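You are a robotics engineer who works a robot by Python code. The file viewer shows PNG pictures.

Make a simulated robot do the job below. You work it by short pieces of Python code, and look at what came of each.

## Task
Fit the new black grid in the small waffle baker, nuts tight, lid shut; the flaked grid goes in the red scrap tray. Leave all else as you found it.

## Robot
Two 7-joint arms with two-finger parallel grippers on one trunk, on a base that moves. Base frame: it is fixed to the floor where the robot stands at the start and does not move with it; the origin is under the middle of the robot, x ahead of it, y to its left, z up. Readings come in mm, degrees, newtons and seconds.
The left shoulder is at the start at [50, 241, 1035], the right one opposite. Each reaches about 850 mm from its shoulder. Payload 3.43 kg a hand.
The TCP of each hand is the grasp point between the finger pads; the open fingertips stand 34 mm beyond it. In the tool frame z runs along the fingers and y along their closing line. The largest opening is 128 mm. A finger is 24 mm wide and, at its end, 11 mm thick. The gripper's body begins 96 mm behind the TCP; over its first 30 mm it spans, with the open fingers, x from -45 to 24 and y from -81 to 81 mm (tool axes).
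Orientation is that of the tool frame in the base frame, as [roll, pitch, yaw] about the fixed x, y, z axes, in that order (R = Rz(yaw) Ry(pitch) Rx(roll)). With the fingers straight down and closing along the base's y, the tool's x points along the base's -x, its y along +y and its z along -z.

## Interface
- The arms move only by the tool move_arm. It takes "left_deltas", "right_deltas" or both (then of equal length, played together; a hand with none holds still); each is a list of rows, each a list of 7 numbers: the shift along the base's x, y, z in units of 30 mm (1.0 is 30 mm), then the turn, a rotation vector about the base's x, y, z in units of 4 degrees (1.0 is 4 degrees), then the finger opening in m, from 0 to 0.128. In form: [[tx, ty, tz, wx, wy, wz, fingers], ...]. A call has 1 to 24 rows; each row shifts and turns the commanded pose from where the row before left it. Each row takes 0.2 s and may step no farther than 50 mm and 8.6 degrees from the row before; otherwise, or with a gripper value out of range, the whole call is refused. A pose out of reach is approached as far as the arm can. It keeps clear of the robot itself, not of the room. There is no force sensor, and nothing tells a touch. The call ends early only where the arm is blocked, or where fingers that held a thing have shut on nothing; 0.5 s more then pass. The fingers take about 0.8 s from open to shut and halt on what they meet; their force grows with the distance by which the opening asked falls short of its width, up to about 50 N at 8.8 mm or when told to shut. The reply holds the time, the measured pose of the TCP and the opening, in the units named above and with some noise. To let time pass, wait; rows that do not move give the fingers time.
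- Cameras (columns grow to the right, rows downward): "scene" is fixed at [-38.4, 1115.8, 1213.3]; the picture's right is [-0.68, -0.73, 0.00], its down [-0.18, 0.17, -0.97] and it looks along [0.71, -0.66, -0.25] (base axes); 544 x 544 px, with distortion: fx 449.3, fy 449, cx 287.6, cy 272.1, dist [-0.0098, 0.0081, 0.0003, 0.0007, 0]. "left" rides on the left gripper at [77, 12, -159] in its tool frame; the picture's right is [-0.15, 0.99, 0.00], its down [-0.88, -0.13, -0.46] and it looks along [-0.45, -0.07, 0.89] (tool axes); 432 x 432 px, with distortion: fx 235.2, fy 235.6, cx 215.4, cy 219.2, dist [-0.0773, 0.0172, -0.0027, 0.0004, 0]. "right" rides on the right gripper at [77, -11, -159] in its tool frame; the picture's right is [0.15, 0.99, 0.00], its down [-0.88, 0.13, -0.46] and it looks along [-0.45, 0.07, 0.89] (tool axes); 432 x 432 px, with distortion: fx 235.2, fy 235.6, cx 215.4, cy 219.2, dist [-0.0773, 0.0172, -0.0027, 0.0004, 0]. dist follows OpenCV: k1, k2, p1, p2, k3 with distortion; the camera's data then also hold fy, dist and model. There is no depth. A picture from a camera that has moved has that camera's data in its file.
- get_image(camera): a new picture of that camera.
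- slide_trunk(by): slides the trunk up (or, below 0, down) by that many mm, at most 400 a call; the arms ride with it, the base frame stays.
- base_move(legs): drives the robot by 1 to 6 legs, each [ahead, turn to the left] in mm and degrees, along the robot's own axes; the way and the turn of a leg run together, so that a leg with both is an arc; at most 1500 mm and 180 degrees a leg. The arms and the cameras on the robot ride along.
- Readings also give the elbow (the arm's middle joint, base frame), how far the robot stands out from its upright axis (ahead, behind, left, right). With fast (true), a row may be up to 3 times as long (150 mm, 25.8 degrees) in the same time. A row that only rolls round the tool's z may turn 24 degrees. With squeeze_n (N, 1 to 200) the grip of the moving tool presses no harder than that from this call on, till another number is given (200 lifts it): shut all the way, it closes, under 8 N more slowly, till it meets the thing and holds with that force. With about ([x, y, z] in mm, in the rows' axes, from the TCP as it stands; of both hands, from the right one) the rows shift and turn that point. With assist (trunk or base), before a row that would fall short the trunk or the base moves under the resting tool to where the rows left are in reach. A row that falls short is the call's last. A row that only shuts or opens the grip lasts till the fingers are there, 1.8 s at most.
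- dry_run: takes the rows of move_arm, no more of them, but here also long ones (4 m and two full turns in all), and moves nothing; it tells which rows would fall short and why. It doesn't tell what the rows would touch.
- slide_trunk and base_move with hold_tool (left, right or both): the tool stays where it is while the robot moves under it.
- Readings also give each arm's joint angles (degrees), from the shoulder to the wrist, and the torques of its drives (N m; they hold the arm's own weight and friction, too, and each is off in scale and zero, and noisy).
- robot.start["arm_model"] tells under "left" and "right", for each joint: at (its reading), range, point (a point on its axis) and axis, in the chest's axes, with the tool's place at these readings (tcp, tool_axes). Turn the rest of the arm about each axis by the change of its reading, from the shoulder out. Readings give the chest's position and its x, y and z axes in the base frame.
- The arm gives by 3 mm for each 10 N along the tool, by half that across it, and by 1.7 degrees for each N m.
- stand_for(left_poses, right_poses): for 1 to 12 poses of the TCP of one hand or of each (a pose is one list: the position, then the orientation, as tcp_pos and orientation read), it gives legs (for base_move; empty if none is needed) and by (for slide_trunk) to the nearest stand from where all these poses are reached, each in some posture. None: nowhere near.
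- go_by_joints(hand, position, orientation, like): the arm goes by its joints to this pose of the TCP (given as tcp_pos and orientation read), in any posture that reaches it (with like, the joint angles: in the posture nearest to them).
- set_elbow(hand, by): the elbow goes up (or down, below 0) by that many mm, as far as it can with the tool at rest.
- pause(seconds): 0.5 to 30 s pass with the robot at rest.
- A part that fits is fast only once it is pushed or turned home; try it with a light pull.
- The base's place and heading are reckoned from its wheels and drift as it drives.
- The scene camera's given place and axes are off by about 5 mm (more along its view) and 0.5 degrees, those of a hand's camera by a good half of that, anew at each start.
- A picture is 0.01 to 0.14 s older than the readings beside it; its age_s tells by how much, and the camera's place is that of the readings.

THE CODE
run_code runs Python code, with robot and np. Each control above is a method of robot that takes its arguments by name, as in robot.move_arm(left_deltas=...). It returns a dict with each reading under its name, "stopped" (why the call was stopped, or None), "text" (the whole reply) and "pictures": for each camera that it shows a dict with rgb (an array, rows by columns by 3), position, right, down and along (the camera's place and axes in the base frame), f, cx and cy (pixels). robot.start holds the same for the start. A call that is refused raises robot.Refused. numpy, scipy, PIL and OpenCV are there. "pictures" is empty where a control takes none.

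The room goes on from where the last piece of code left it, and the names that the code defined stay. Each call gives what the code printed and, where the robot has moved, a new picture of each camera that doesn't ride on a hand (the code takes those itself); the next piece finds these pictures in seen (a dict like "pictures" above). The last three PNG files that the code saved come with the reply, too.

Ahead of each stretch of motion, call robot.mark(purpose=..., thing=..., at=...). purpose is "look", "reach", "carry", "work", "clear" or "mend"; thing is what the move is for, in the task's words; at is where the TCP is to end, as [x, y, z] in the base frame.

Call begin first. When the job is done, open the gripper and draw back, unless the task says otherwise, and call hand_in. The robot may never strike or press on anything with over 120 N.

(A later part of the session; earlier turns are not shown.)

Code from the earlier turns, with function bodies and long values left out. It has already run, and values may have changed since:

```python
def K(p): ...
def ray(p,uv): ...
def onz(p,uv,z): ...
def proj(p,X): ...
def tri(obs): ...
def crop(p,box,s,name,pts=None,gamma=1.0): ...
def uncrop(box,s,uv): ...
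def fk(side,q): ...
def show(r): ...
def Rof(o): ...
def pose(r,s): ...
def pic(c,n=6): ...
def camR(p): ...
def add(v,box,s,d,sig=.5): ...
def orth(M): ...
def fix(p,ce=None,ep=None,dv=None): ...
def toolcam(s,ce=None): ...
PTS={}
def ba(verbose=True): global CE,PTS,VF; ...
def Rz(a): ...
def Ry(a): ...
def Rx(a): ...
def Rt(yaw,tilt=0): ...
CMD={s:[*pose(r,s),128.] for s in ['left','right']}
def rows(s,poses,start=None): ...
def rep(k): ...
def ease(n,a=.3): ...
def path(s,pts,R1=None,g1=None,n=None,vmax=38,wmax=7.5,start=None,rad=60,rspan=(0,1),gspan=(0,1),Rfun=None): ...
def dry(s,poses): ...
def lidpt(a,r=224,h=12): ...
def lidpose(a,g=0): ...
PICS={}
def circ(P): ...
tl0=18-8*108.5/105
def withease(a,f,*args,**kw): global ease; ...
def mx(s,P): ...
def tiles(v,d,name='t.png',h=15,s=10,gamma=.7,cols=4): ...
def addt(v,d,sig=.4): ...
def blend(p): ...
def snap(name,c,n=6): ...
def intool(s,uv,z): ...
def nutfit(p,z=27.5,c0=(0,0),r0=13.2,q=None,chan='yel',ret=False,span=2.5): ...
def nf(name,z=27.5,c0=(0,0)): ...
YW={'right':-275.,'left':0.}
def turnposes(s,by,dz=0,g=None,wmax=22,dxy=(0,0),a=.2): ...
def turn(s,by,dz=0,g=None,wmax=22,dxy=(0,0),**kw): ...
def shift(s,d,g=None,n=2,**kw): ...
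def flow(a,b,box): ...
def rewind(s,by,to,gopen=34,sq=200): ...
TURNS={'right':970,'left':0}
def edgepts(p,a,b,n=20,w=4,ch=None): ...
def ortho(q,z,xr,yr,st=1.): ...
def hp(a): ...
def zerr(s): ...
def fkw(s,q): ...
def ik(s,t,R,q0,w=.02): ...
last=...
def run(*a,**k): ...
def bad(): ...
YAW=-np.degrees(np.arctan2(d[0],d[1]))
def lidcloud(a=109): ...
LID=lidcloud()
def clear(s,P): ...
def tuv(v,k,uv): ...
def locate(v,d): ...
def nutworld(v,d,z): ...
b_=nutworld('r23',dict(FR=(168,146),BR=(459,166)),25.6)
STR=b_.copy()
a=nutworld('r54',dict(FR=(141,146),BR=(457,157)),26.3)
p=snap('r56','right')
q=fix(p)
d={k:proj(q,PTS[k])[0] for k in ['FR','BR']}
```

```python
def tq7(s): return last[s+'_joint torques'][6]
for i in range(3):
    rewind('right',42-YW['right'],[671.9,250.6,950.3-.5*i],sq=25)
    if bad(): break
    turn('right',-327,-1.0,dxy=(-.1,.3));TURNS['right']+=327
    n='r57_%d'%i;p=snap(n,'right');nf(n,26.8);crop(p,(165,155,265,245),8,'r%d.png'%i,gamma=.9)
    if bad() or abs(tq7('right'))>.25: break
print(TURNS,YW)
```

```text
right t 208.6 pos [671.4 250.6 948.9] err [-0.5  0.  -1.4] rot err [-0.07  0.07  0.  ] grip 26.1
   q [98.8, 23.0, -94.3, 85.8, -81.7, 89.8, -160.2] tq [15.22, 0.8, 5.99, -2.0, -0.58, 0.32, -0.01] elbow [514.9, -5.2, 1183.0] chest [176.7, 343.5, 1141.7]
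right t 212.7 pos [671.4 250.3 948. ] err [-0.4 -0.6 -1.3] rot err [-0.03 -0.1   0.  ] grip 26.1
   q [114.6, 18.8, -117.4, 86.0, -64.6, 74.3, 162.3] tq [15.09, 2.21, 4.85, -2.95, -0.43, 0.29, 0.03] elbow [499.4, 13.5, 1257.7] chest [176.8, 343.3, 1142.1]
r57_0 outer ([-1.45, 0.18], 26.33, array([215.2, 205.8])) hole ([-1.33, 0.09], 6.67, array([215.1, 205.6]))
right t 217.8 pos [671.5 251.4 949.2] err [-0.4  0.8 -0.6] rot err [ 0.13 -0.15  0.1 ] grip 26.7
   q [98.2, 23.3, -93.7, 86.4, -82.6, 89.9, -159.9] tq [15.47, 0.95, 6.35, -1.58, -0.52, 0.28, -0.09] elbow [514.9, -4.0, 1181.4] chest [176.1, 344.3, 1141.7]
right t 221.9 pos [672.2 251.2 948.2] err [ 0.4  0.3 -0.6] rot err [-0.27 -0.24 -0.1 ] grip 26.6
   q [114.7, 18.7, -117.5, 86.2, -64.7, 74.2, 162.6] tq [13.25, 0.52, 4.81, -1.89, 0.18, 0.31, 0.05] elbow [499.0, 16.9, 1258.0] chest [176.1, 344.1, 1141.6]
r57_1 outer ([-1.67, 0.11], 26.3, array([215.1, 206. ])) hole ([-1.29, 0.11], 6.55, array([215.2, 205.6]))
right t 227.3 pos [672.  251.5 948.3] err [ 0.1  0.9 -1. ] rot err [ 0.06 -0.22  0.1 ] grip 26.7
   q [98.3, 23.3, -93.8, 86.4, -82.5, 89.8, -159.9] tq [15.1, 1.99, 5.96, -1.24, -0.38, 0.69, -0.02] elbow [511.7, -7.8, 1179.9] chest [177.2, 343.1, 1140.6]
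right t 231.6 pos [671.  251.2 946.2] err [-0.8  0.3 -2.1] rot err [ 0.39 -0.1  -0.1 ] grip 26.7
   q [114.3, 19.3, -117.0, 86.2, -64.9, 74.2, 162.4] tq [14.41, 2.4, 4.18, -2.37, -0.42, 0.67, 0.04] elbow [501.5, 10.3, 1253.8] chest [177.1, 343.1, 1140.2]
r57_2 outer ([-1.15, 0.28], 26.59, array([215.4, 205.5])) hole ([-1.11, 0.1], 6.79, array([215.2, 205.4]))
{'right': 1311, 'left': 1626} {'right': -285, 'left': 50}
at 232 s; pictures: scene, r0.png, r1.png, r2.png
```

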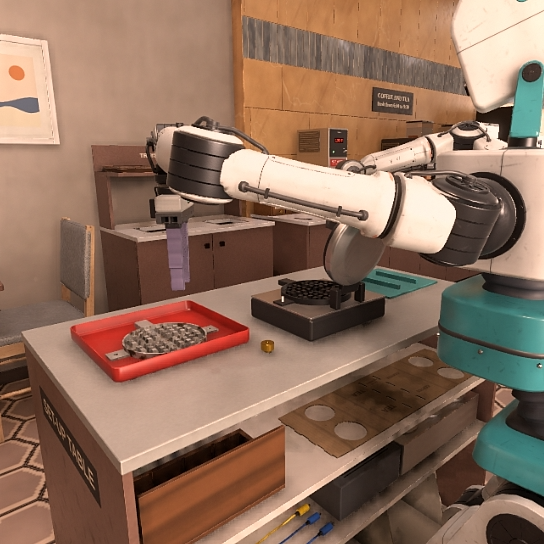

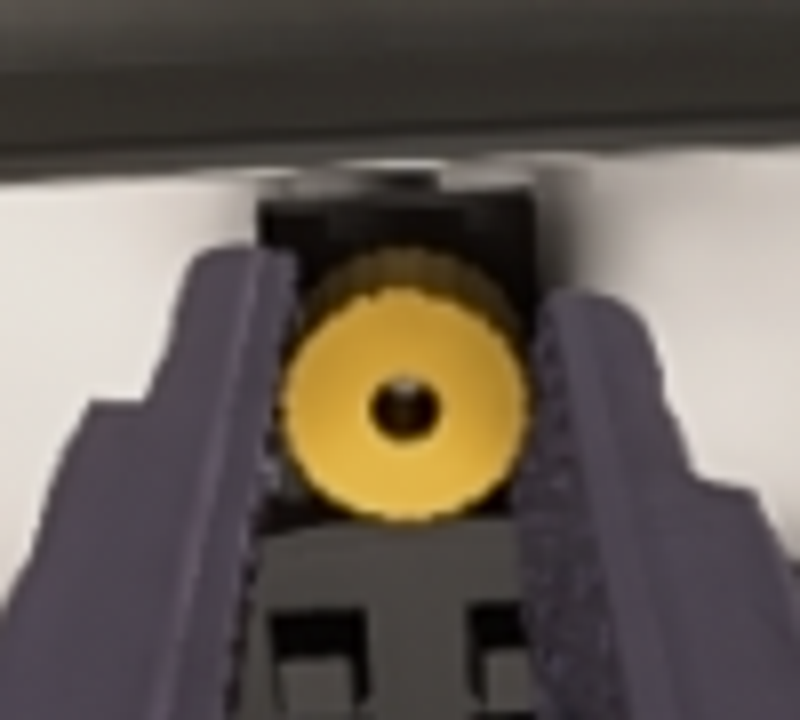

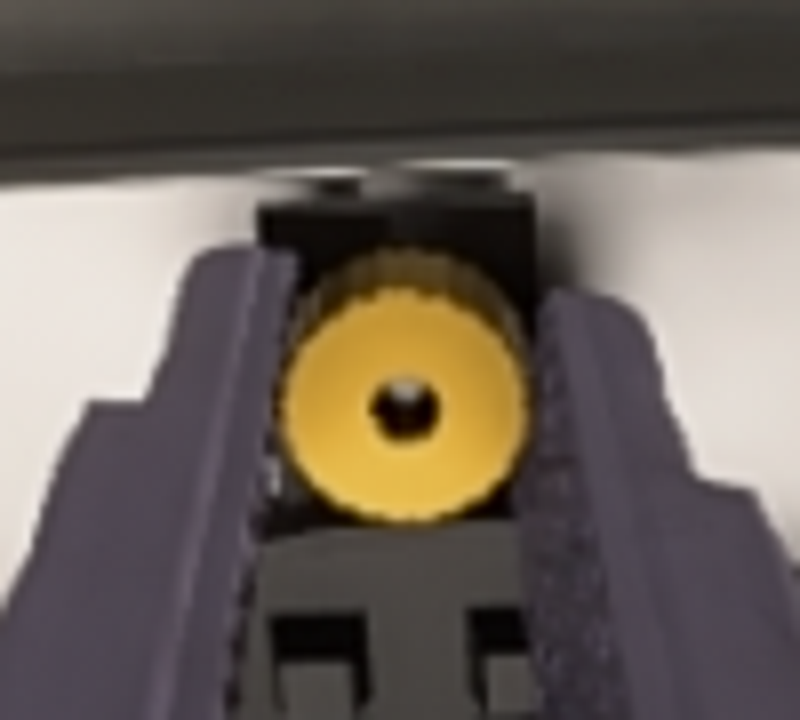

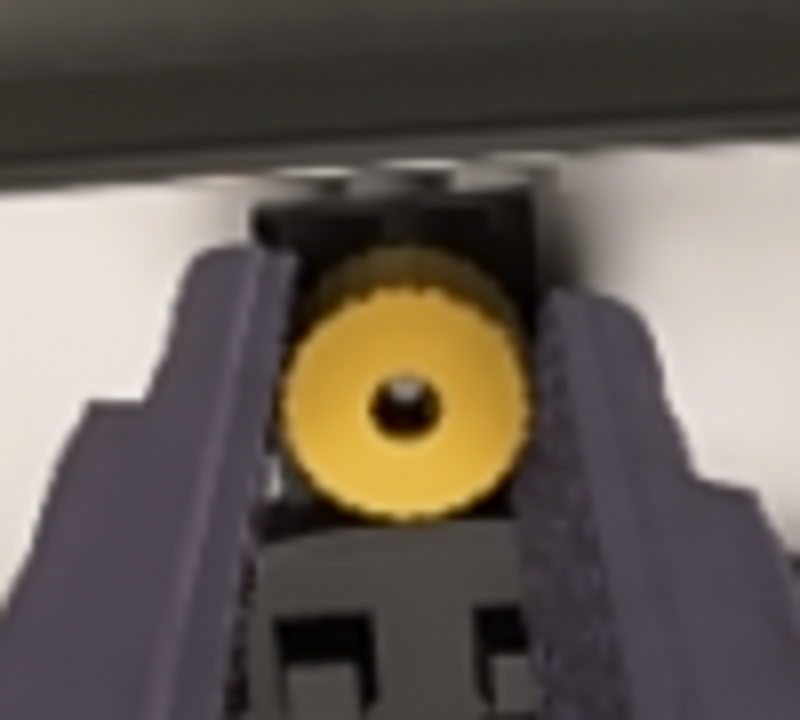

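```python
rewind('right',42-YW['right'],[671.9,250.6,950.2],sq=30)
snap('r58','right');snap('s58','scene')
for i in range(4):
    turn('right',-80,-.2,wmax=16);TURNS['right']+=80
    if bad() or abs(tq7('right'))>.22: break
print(TURNS,YW)
p=snap('r59','right');nf('r59',27.5);crop(p,(165,155,265,245),8,'r0.png',gamma=.9)
crop(fix(p),(0,0,432,300),3,'r.png',pts=[PTS[k] for k in ['FR','BR']],gamma=.7)
snap('s59','scene');print(flow('s58','s59',(245,290,330,345)))
```

```text
right t 237.2 pos [669.7 250.7 948.3] err [-2.2  0.1 -1.9] rot err [0.01 0.14 0.3 ] grip 26.6
   q [98.1, 23.2, -93.6, 86.0, -82.5, 90.2, -160.3] tq [15.06, 2.02, 6.21, -2.04, -0.9, 0.38, 0.06] elbow [513.6, -4.0, 1181.9] chest [176.9, 343.1, 1141.0]
right t 239.0 pos [671.4 251.7 948.8] err [-0.5  1.1 -1.2] rot err [ 0.08 -0.06  0.2 ] grip 26.6
   q [100.4, 22.8, -96.8, 85.9, -80.1, 88.0, -80.6] tq [15.82, 2.49, 5.69, -2.07, -1.01, 0.89, 0.11] elbow [512.2, -3.6, 1190.0] chest [176.9, 343.1, 1140.7]
right t 240.6 pos [670.6 249.  947.5] err [-1.3 -1.6 -2.3] rot err [0.14 0.27 0.5 ] grip 25.7
   q [104.2, 22.6, -102.4, 86.0, -76.0, 84.3, -2.0] tq [15.39, 2.36, 6.2, -2.86, -0.41, 0.09, 0.23] elbow [509.7, -1.8, 1212.2] chest [176.9, 342.9, 1141.1]
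{'right': 1471, 'left': 1626} {'right': -118, 'left': 50}
r59 outer ([2.1, 0.13], 26.34, array([215.8, 201.6])) hole ([2.33, 0.2], 6.54, array([215.9, 201.4]))
([0.0, 0.0], 1.0)
at 241 s; pictures: scene, r0.png, r.png
```

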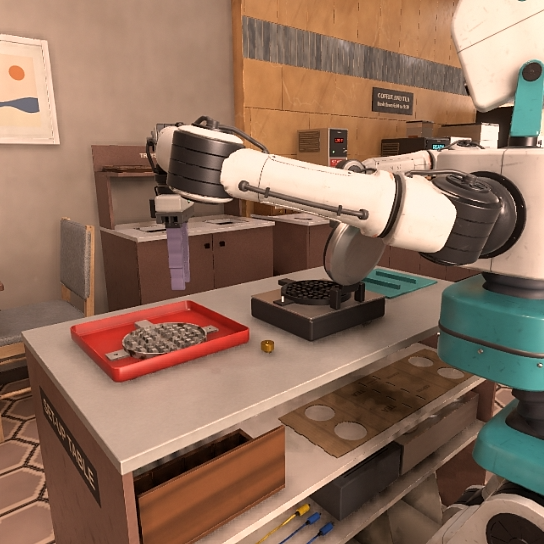

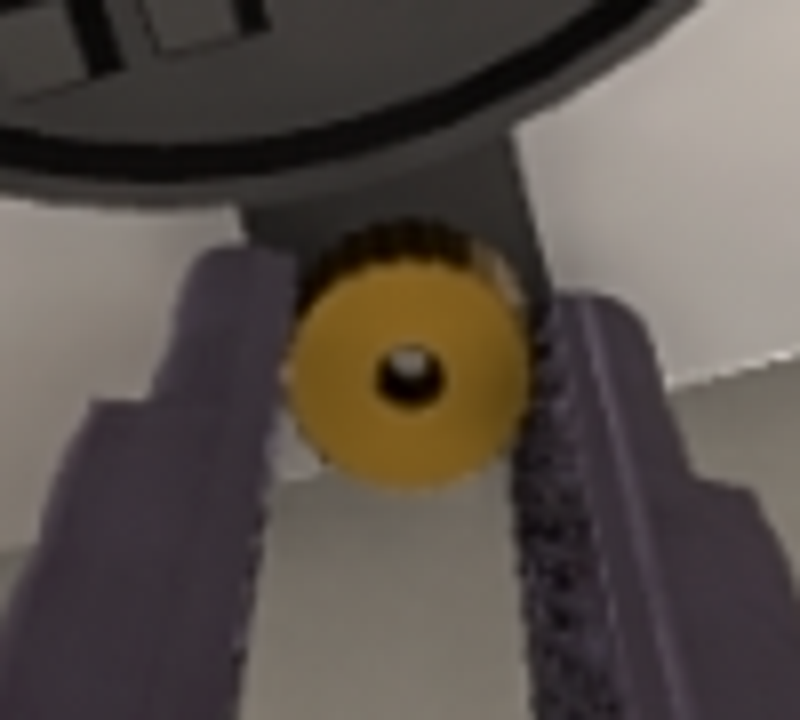

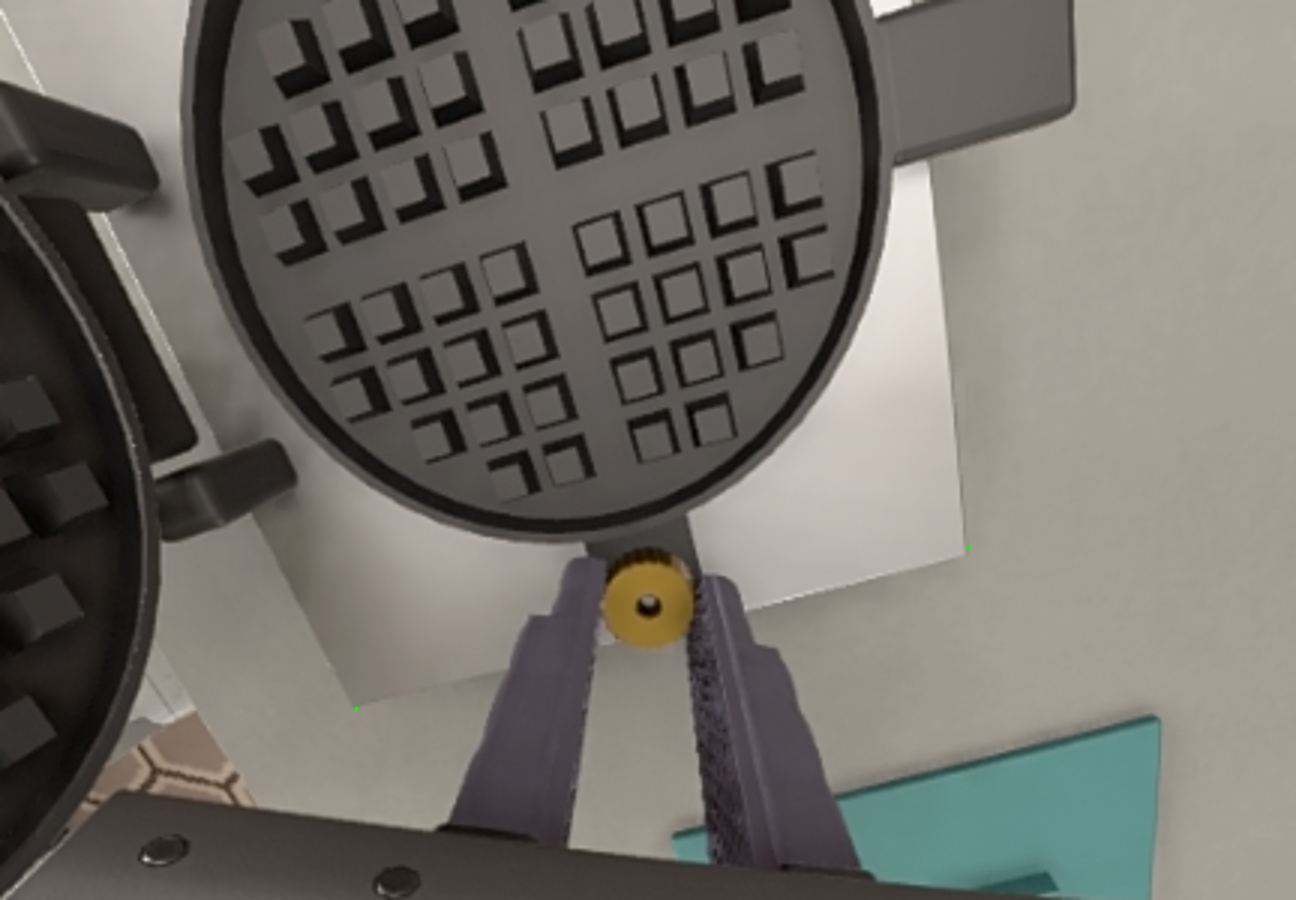

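```python
t,R,_=CMD['right']
run(right=[(t,R,0)]*2+turnposes('right',-30,-.8,wmax=7),squeeze_n=200);YW['right']-=30
p=snap('r60','right');nf('r60',27.5);crop(p,(165,155,265,245),8,'r0.png',gamma=.9)
snap('s60','scene');print(flow('s58','s60',(245,290,330,345)))
```

```text
right t 242.6 pos [670.4 250.7 948.2] err [-1.5  0.1 -0.8] rot err [0.34 0.21 0.7 ] grip 25.6
   q [105.2, 22.3, -103.8, 86.0, -74.9, 83.2, 27.7] tq [15.27, 2.26, 4.78, -3.17, -0.82, 0.29, 0.48] elbow [506.6, -0.8, 1211.6] chest [176.8, 343.0, 1141.1]
r60 outer ([1.41, 0.24], 26.36, array([215.8, 202.4])) hole ([1.52, 0.12], 6.78, array([215.6, 202.3]))
([0.009999999776482582, 0.0], 1.0)
at 243 s; pictures: scene, r0.png
```

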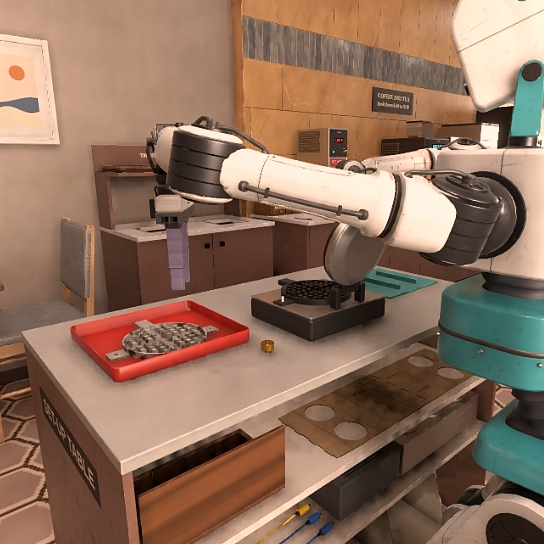

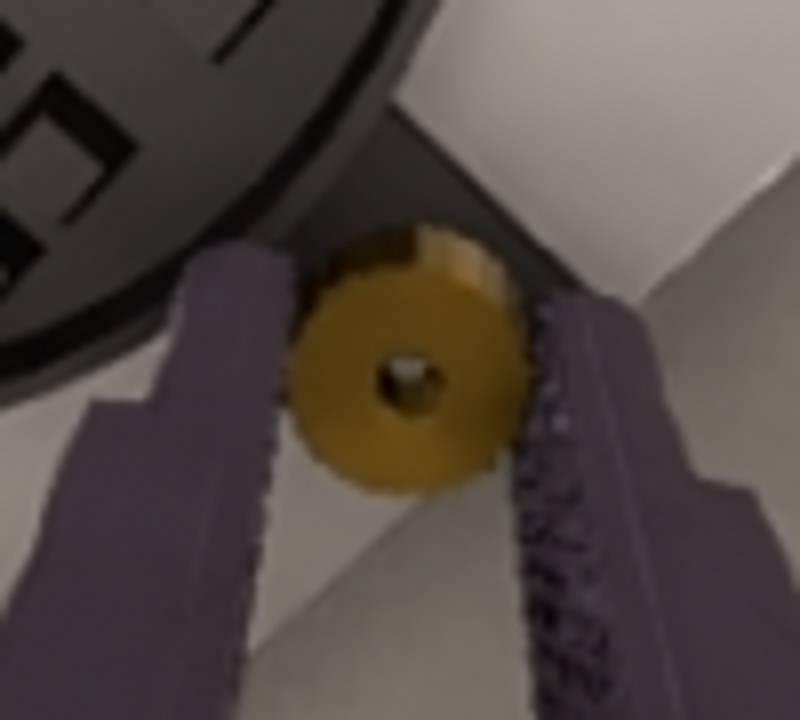

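```python
turn('right',-30,0,wmax=7)
p=snap('r61','right');nf('r61',27.5);crop(p,(165,155,265,245),8,'r0.png',gamma=.9)
snap('s61','scene');print(flow('s58','s61',(245,290,330,345)))
```

```text
right t 244.0 pos [670.9 251.2 947.7] err [-1.   0.6 -1.3] rot err [0.4  0.02 1.  ] grip 25.6
   q [106.4, 22.2, -105.5, 86.4, -73.9, 81.7, 57.4] tq [14.7, 3.58, 5.8, -2.91, -0.65, 0.94, 0.47] elbow [508.8, 2.1, 1217.1] chest [177.1, 343.3, 1141.0]
r61 outer ([0.69, 0.22], 26.48, array([215.6, 203.2])) hole ([0.49, 0.17], 6.92, array([215.5, 203.4]))
([0.009999999776482582, -0.009999999776482582], 1.0)
at 244 s; pictures: scene, r0.png
```

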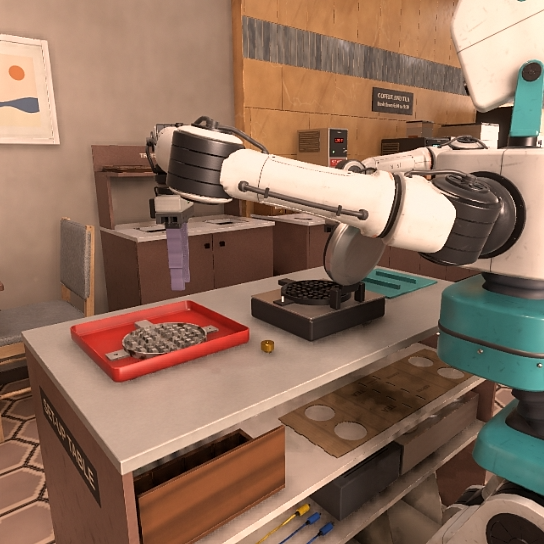

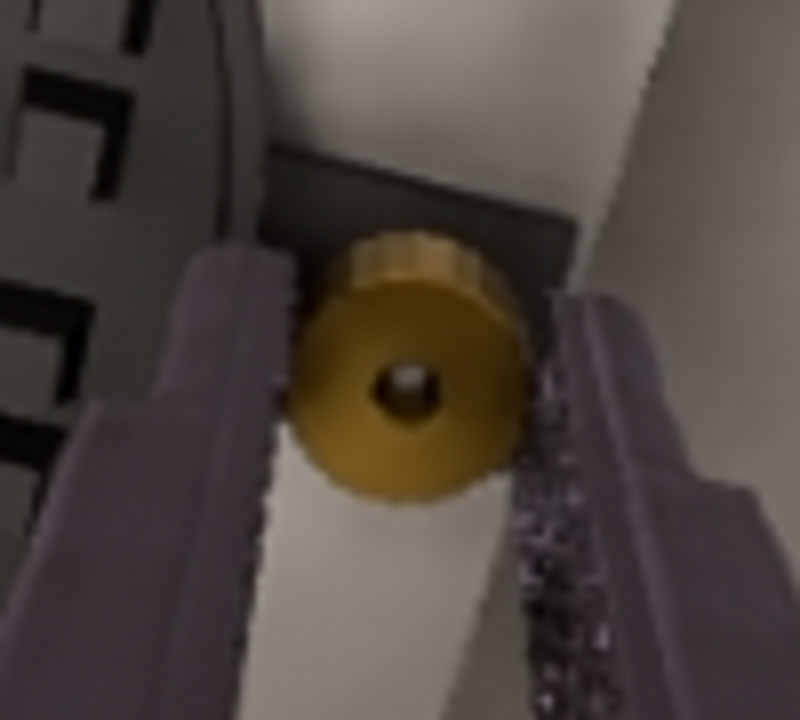

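```python
t,R,_=CMD['right'];y0=YW['right']
tl,Rl,_=lidpose(108.5);WAIT=tl+[0,2,0]-55*Rl[:,2]+[12,0,0]
robot.mark(purpose='clear',thing='right nut',at=WAIT.tolist())
run(right=[(t,R,38)])
p=snap('r62','right');nf('r62',27.5);crop(p,(165,155,265,245),8,'r0.png',gamma=.9)
P=withease(.12,path,'right',[[t[0],t[1],1150],[590,310,1235],WAIT],g1=52,n=28,Rfun=lambda u:Rt(y0+(YAW-y0)*u,tl0*u),rspan=(.08,1))
print(mx('right',P),min(clear('right',P)),min(LID.query(a+b@np.array([x,y,34.]))[0] for a,b,g in P for x in(-12,12) for y in (-37,-26,26,37)));dry('right',P)
```

```text
right t 244.9 pos [672.7 248.7 948.2] err [ 0.8 -1.9 -0.8] rot err [ 0.  -0.1  0.2] grip 37.7
   q [106.5, 22.1, -105.6, 86.1, -74.0, 82.0, 58.0] tq [15.11, 0.43, 6.09, -1.83, 0.04, 0.18, 0.06] elbow [508.8, 2.1, 1217.1] chest [177.2, 342.9, 1141.1]
r62 outer ([-0.24, -2.54], 26.68, array([212.3, 203.7])) hole ([-0.6, -2.68], 6.61, array([212.1, 204.1]))
(28, np.float64(17.27045566088873), np.float64(7.638081725563196)) 66 17.396285628822103
every row is in reach
at 245 s; pictures: scene, r0.png
```

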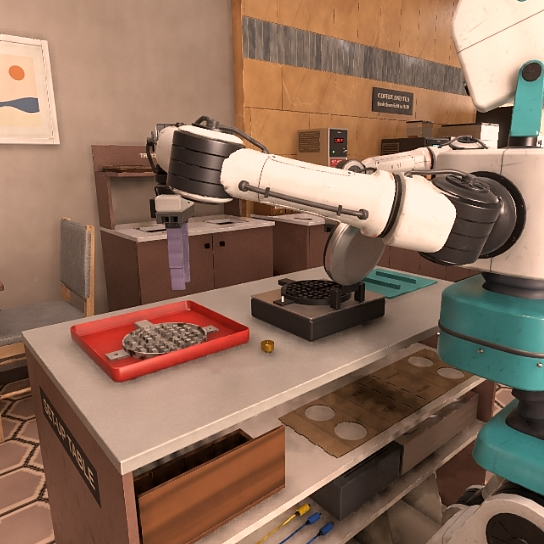

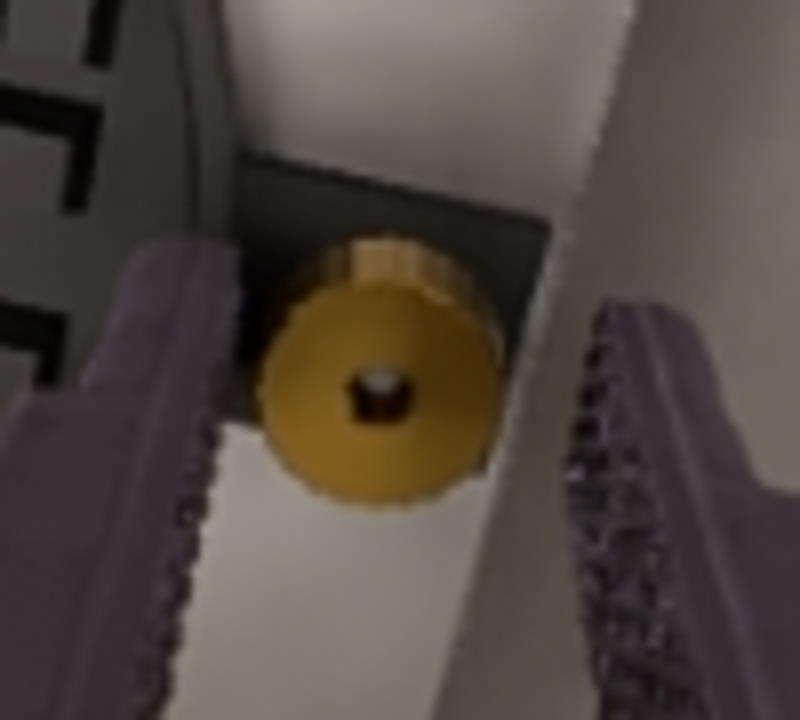

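```python
P=withease(.1,path,'right',[[t[0],t[1],1150],[590,310,1235],WAIT],g1=52,n=24,Rfun=lambda u:Rt(y0+(YAW-y0)*u,tl0*u),rspan=(.03,1))
print(mx('right',P));run(right=P);YW['right']=YAW
p=snap('r63','right');crop(fix(p),(0,0,432,300),3,'r.png',pts=[PTS[k] for k in ['FR','FL']]+[lidpt(109,244,12)],gamma=.7)
PL=np.array([605.2,570.2,883.8])
robot.mark(purpose='reach',thing='left nut',at=PL.tolist())
P=path('left',[PL+[10,10,100],PL+[0,0,28]],Rt(104),42,n=10,rad=40);print(mx('left',P),min(clear('left',P)))
run(left=P);YW['left']=104
p=snap('l64','left');zz=p['t'][2]-858;o,h=nf('l64',zz);crop(p,(165,155,265,245),8,'l.png',gamma=.9)
print(p['t']+p['R']@np.r_[o[0],zz],CMD['left'][0]+CMD['left'][1]@np.r_[o[0],zz])
```

```text
(24, np.float64(19.756553513399467), np.float64(8.287195969447605))
right t 250.0 pos [ 492.6  363.  1209. ] err [ 0.81 -0.47 -1.57] rot err [-0.21 -0.26  0.12] grip 49.8
   q [137.5, 8.4, -83.2, 89.8, -52.2, 101.2, -90.8] tq [9.02, 3.92, 4.59, -4.42, -0.03, 0.25, 0.04] elbow [430.1, 73.5, 1369.3] chest [177.2, 342.8, 1140.8]
(10, np.float64(29.78262007063946), np.float64(7.358444647240911)) 54
left t 252.3 pos [606.  570.7 913.5] err [0.8 0.5 1.7] rot err [-0.05 -0.22  0.3 ] grip 43.0
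   q [104.8, 52.0, -106.7, 111.7, 96.5, -82.0, 162.8] tq [10.48, -0.65, 4.43, 0.51, 0.0, 0.25, -0.24] elbow [434.3, 815.7, 1190.0] chest [177.1, 342.9, 1140.9]
l64 outer ([-0.23, 1.77], 25.92, array([218.8, 185.8])) hole ([-0.26, 1.85], 5.83, array([218.9, 185.8]))
[604.4 570.4 858. ] [603.4 570.  856.3]
at 252 s; pictures: scene, r.png, l.png
```

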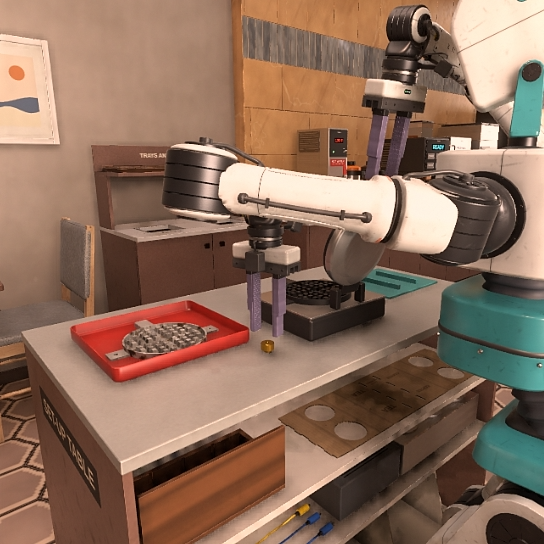

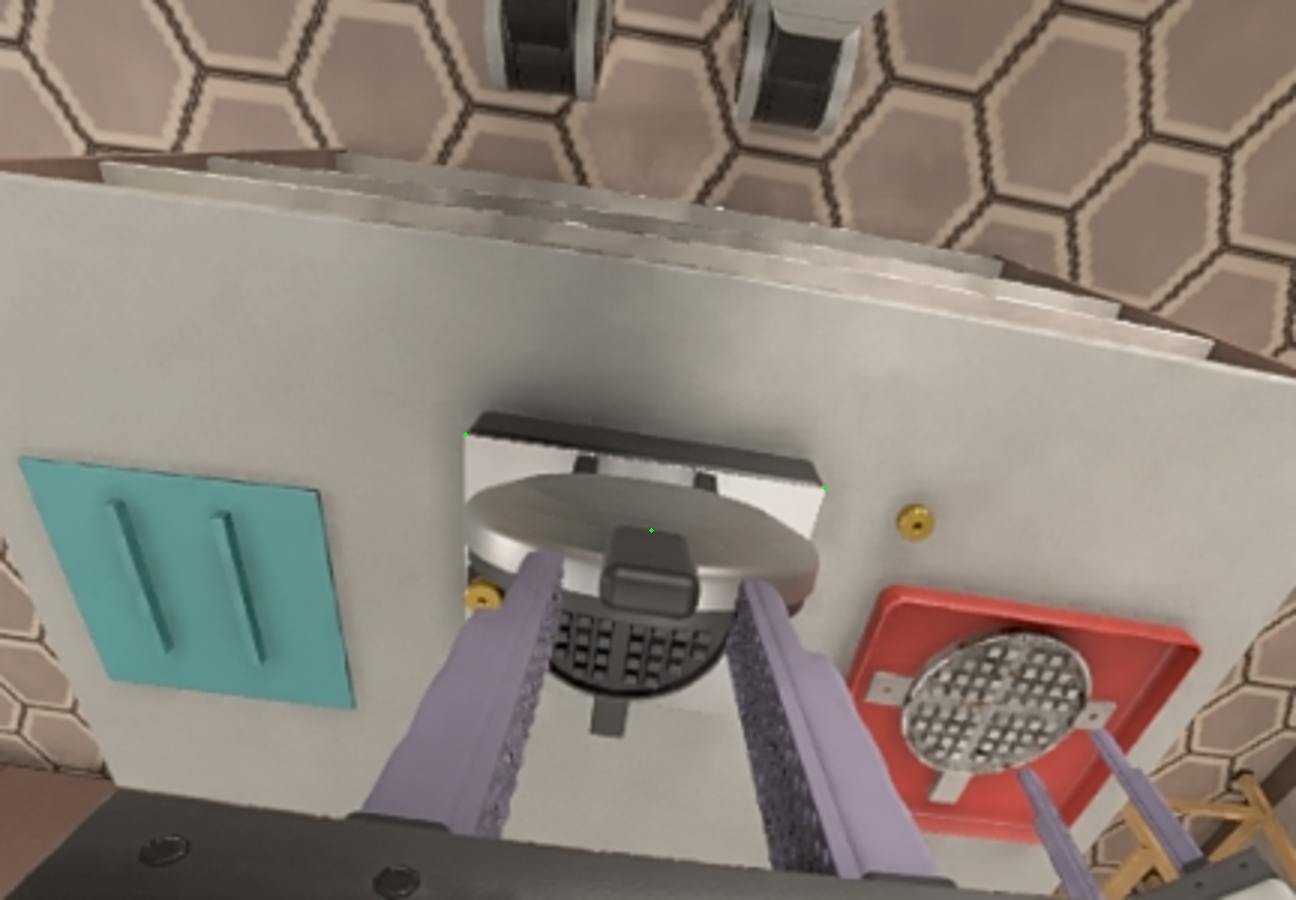

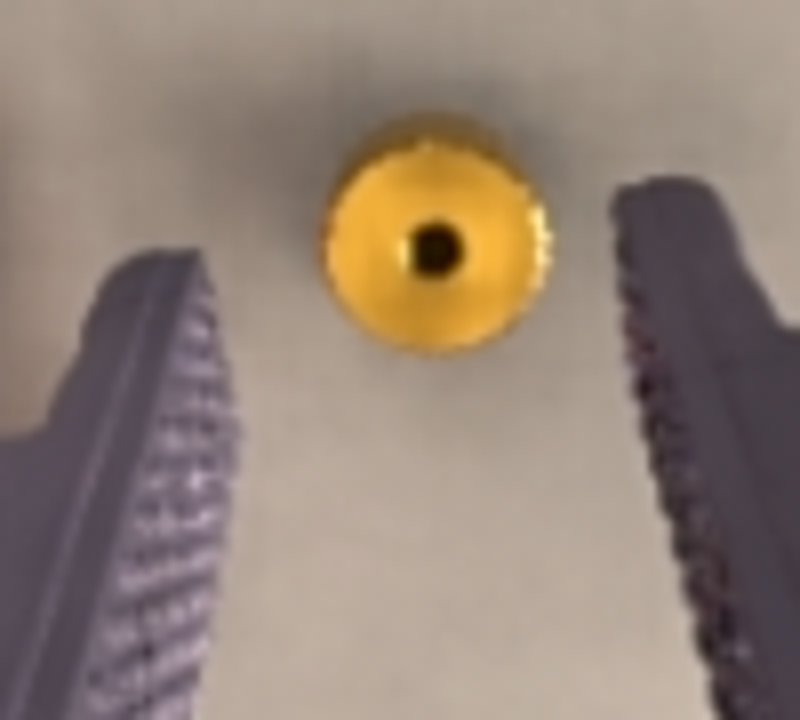

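```python
PL=np.array([603.9,570.2,883.2]);R=Rt(104)
P=path('left',[PL],g1=34,n=4);run(left=P+[P[-1],(PL,R,0)],squeeze_n=200)
p=snap('l65','left');ZL=p['t'][2]-858;nf('l65',ZL)
if 23<last['left_grip_width']<28:
    robot.mark(purpose='carry',thing='left nut',at=[680.7,459.0,952])
    P=path('left',[[PL[0],PL[1],982],[680.6,459.0,988],[680.6,459.0,962.8]],n=13,rad=20)
    run(left=P)
    p=snap('l66','left');nf('l66',ZL)
    crop(fix(p),(0,0,432,300),3,'l.png',pts=[PTS[k] for k in ['FL','BL']],gamma=.7)
    for v,n in [('l66','t0.png'),('l35','t1.png')]:
        q=fix(PICS[v]);d={k:proj(q,PTS[k])[0] for k in ['FL','BL']};d['nut']=(217,197);tiles(v,d,n,gamma=1.3)
```

```text
left t 253.9 pos [604.6 570.4 884.3] err [0.7 0.2 1.1] rot err [ 0.02 -0.1   0.1 ] grip 25.6
   q [102.5, 51.7, -109.3, 111.8, 93.6, -78.4, 163.3] tq [10.58, -0.89, 4.21, 0.79, 0.06, 0.11, -0.2] elbow [436.4, 815.2, 1182.2] chest [177.7, 343.2, 1142.4]
l65 outer ([0.47, 0.25], 25.71, array([217.3, 197. ])) hole ([0.66, 0.26], 6.3, array([217.3, 196.8]))
left t 256.9 pos [680.8 459.4 963.9] err [0.2 0.4 1.1] rot err [-0.07 -0.12  0.2 ] grip 25.6
   q [106.6, 26.9, -103.0, 86.6, 105.0, -85.7, 162.3] tq [13.6, -0.15, 4.57, -0.35, -0.05, 0.23, -0.11] elbow [506.7, 706.7, 1215.5] chest [177.3, 342.3, 1140.5]
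l66 outer ([0.79, 0.03], 25.99, array([217. , 196.7])) hole ([0.51, 0.14], 6.17, array([217.2, 197. ]))
at 257 s; pictures: scene, l.png, t0.png, t1.png
```

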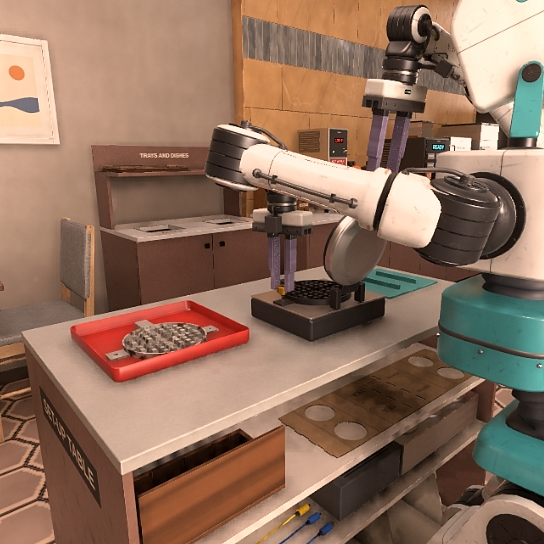

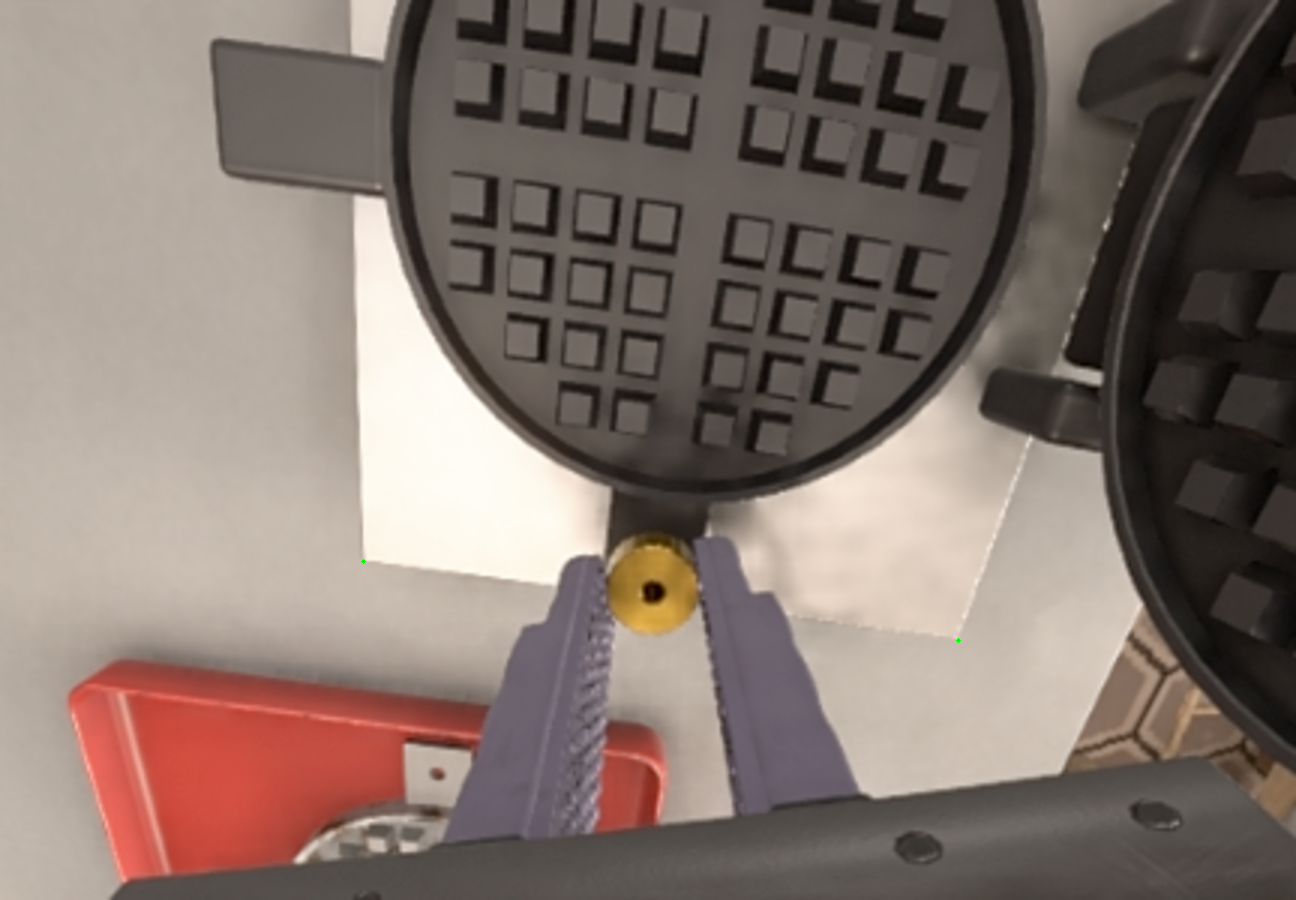

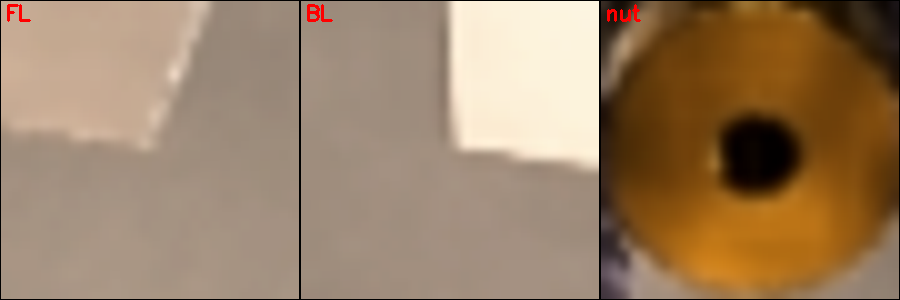

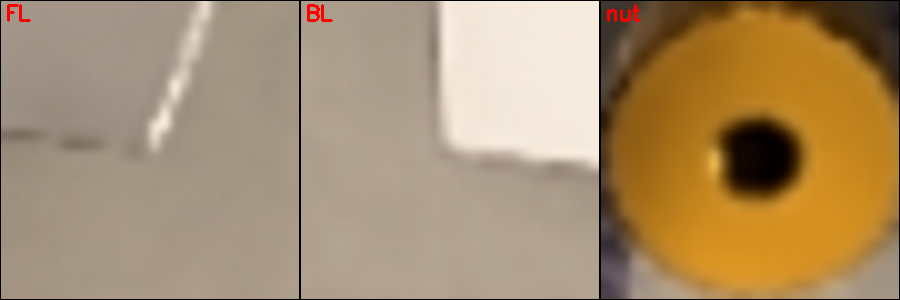

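```python
a=nutworld('l66',dict(FL=(156,151),BL=(454,149)),ZL)
STL=nutworld('l35',dict(FL=(157,156),BL=(444,154)),28.6);d=STL-a;print(d)
p=snap('s66','scene');crop(fix(p),(255,270,315,320),18,'s.png',gamma=.8)
```

```text
l66 corr [ 0.04  0.23  0.56 -0.08] inhand [0.65 0.09] top [681.51 458.9  938.08] bottom [681.55 458.88 918.08]
l35 corr [-0.47 -0.16 -0.57 -0.02] inhand [-0.74  0.09] top [680.29 459.35 928.27] bottom [680.18 459.34 908.27]
[-1.4  0.5 -9.8]
at 257 s; pictures: s.png
```

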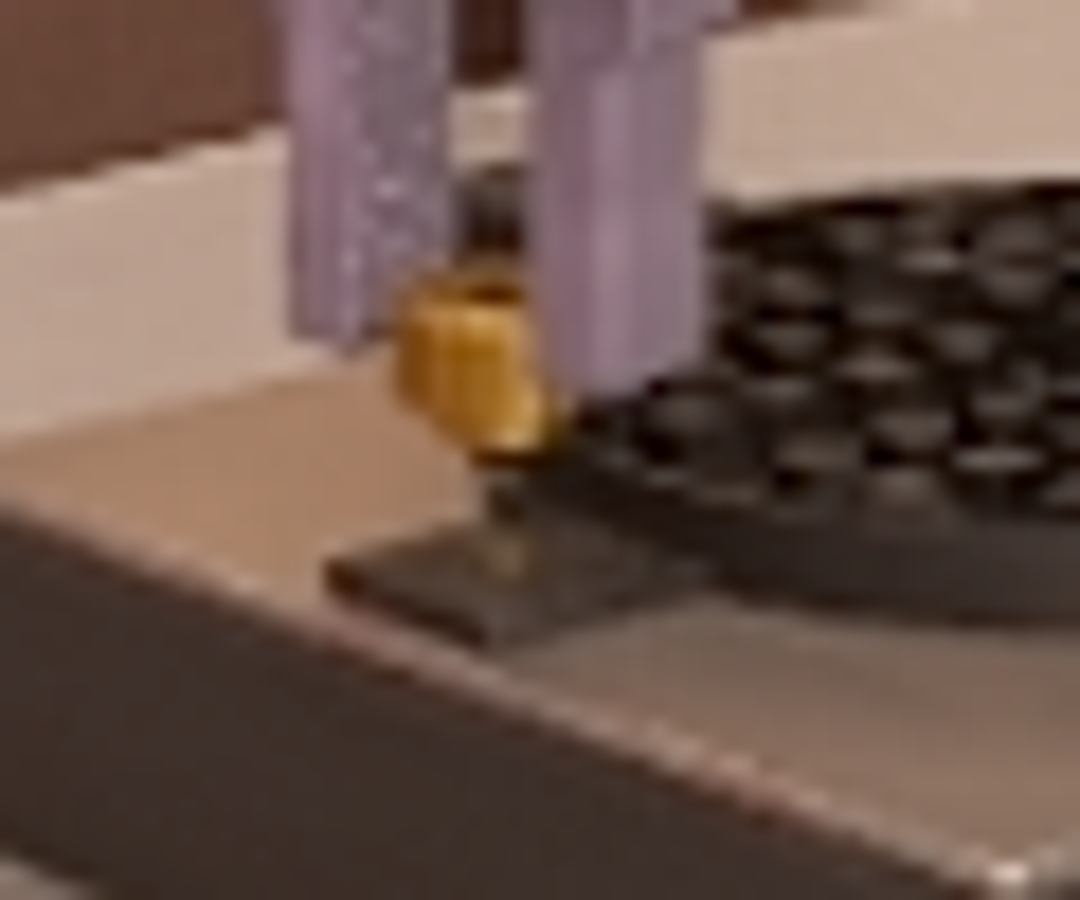

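```python
t,R,_=CMD['left'];t1=t+[-1.0,.35,-1.5]
run(left=[(t1,R,0)]+path('left',[t1+[0,0,-6]],n=3,start=(t1,R,0)))
p=snap('l67','left');nf('l67',ZL)
q=fix(p);d={k:proj(q,PTS[k])[0] for k in ['FL','BL']};d['nut']=(217,197);tiles('l67',d,'t0.png',gamma=1.3)
p=snap('s67','scene');crop(fix(p),(255,270,315,320),18,'s.png',gamma=.8)
```

```text
left t 258.1 pos [680.  460.6 956.4] err [0.4  1.25 1.1 ] rot err [ 0.02 -0.1  -0.  ] grip 25.6
   q [105.9, 27.1, -103.2, 87.1, 104.3, -85.0, 162.5] tq [13.18, 0.58, 4.6, 0.09, -0.13, 0.31, -0.22] elbow [507.7, 701.8, 1212.5] chest [177.3, 342.3, 1140.5]
l67 outer ([0.61, 0.12], 25.84, array([217.1, 196.9])) hole ([0.56, 0.28], 6.09, array([217.3, 196.9]))
at 258 s; pictures: scene, t0.png, s.png
```

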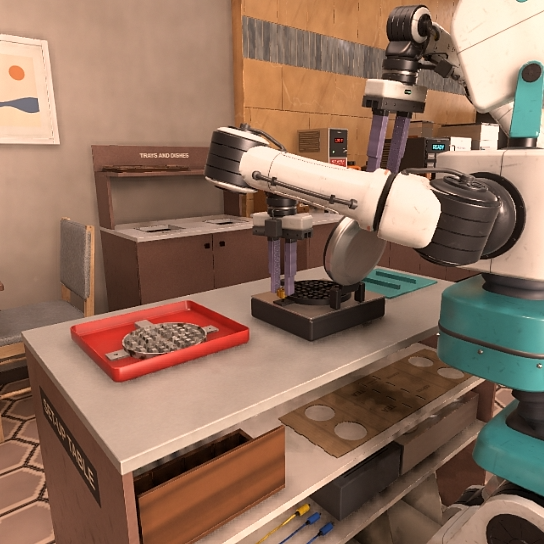

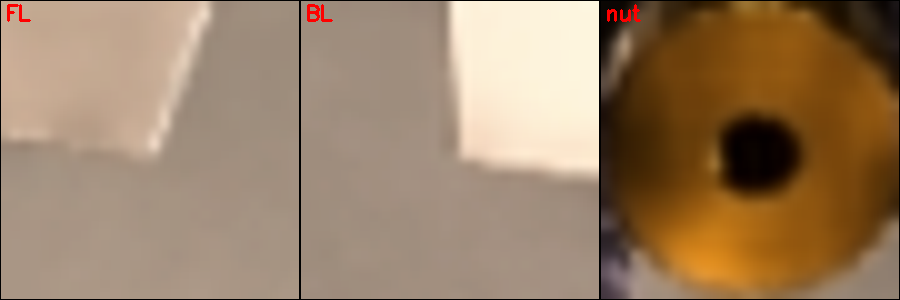

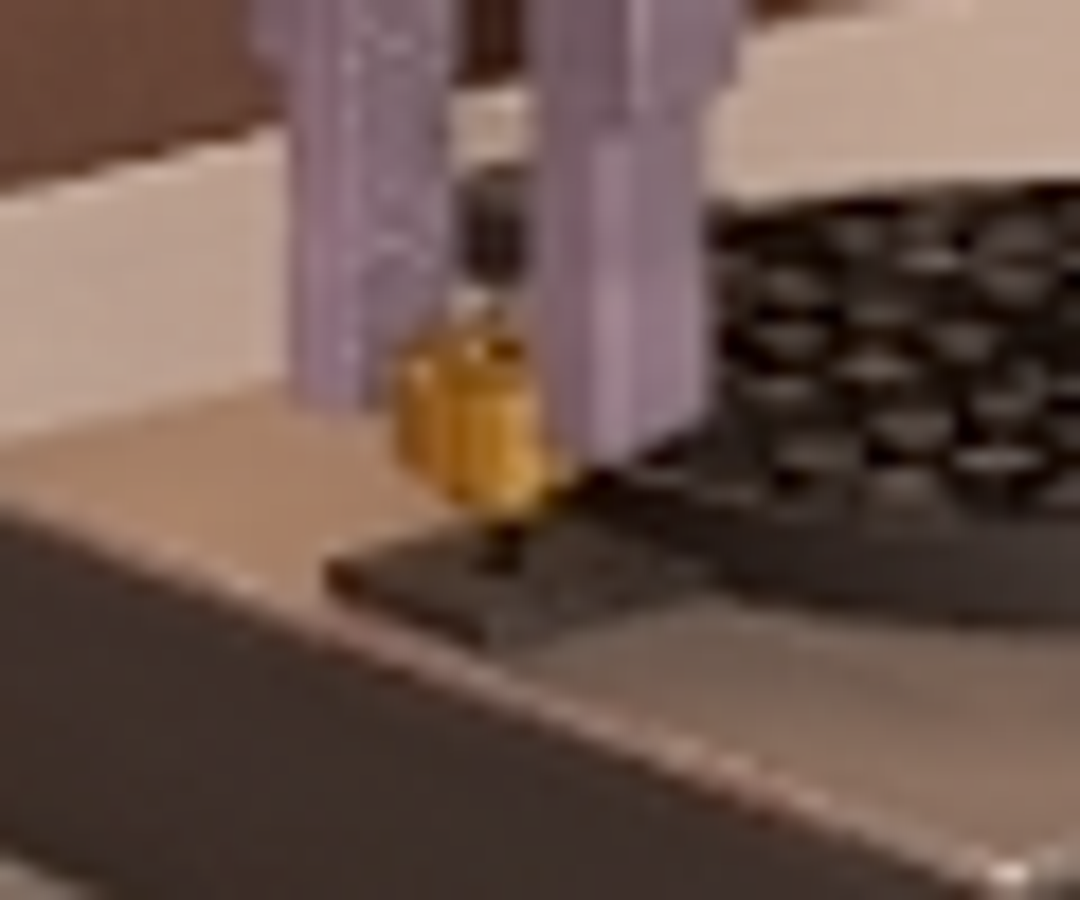

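```python
run(left=path('left',[[679.8,459.2,949.2]],n=3))
robot.mark(purpose='work',thing='left nut',at=[680.6,459.0,948])
turn('left',-325,-1.0,dxy=(.7,-.2));TURNS['left']=325
p=snap('l68','left');nf('l68',ZL);crop(p,(165,155,265,245),8,'l.png',gamma=.9)
p=snap('s68','scene');crop(fix(p),(255,270,315,320),18,'s.png',gamma=.8)
```

```text
left t 259.0 pos [680.1 459.8 951.7] err [0.3 0.6 2.5] rot err [-0.07 -0.12  0.  ] grip 25.6
   q [105.4, 27.1, -103.4, 87.2, 103.9, -84.5, 162.6] tq [12.14, -0.38, 4.06, -0.45, -0.06, -0.01, -0.2] elbow [507.5, 706.0, 1210.3] chest [177.1, 342.3, 1140.6]
left t 263.0 pos [679.6 459.  950.6] err [-0.9  0.   2.4] rot err [-0.   0.  -0.3] grip 25.6
   q [95.8, 28.0, -89.9, 87.1, 95.0, -93.1, -161.5] tq [11.54, -0.18, 4.01, 1.19, 0.09, 0.55, -0.26] elbow [513.3, 709.4, 1169.7] chest [177.0, 342.4, 1140.8]
l68 outer ([1.19, 0.13], 26.43, array([217. , 196.3])) hole ([0.39, 0.47], 5.62, array([217.6, 197.1]))
at 263 s; pictures: scene, l.png, s.png
```

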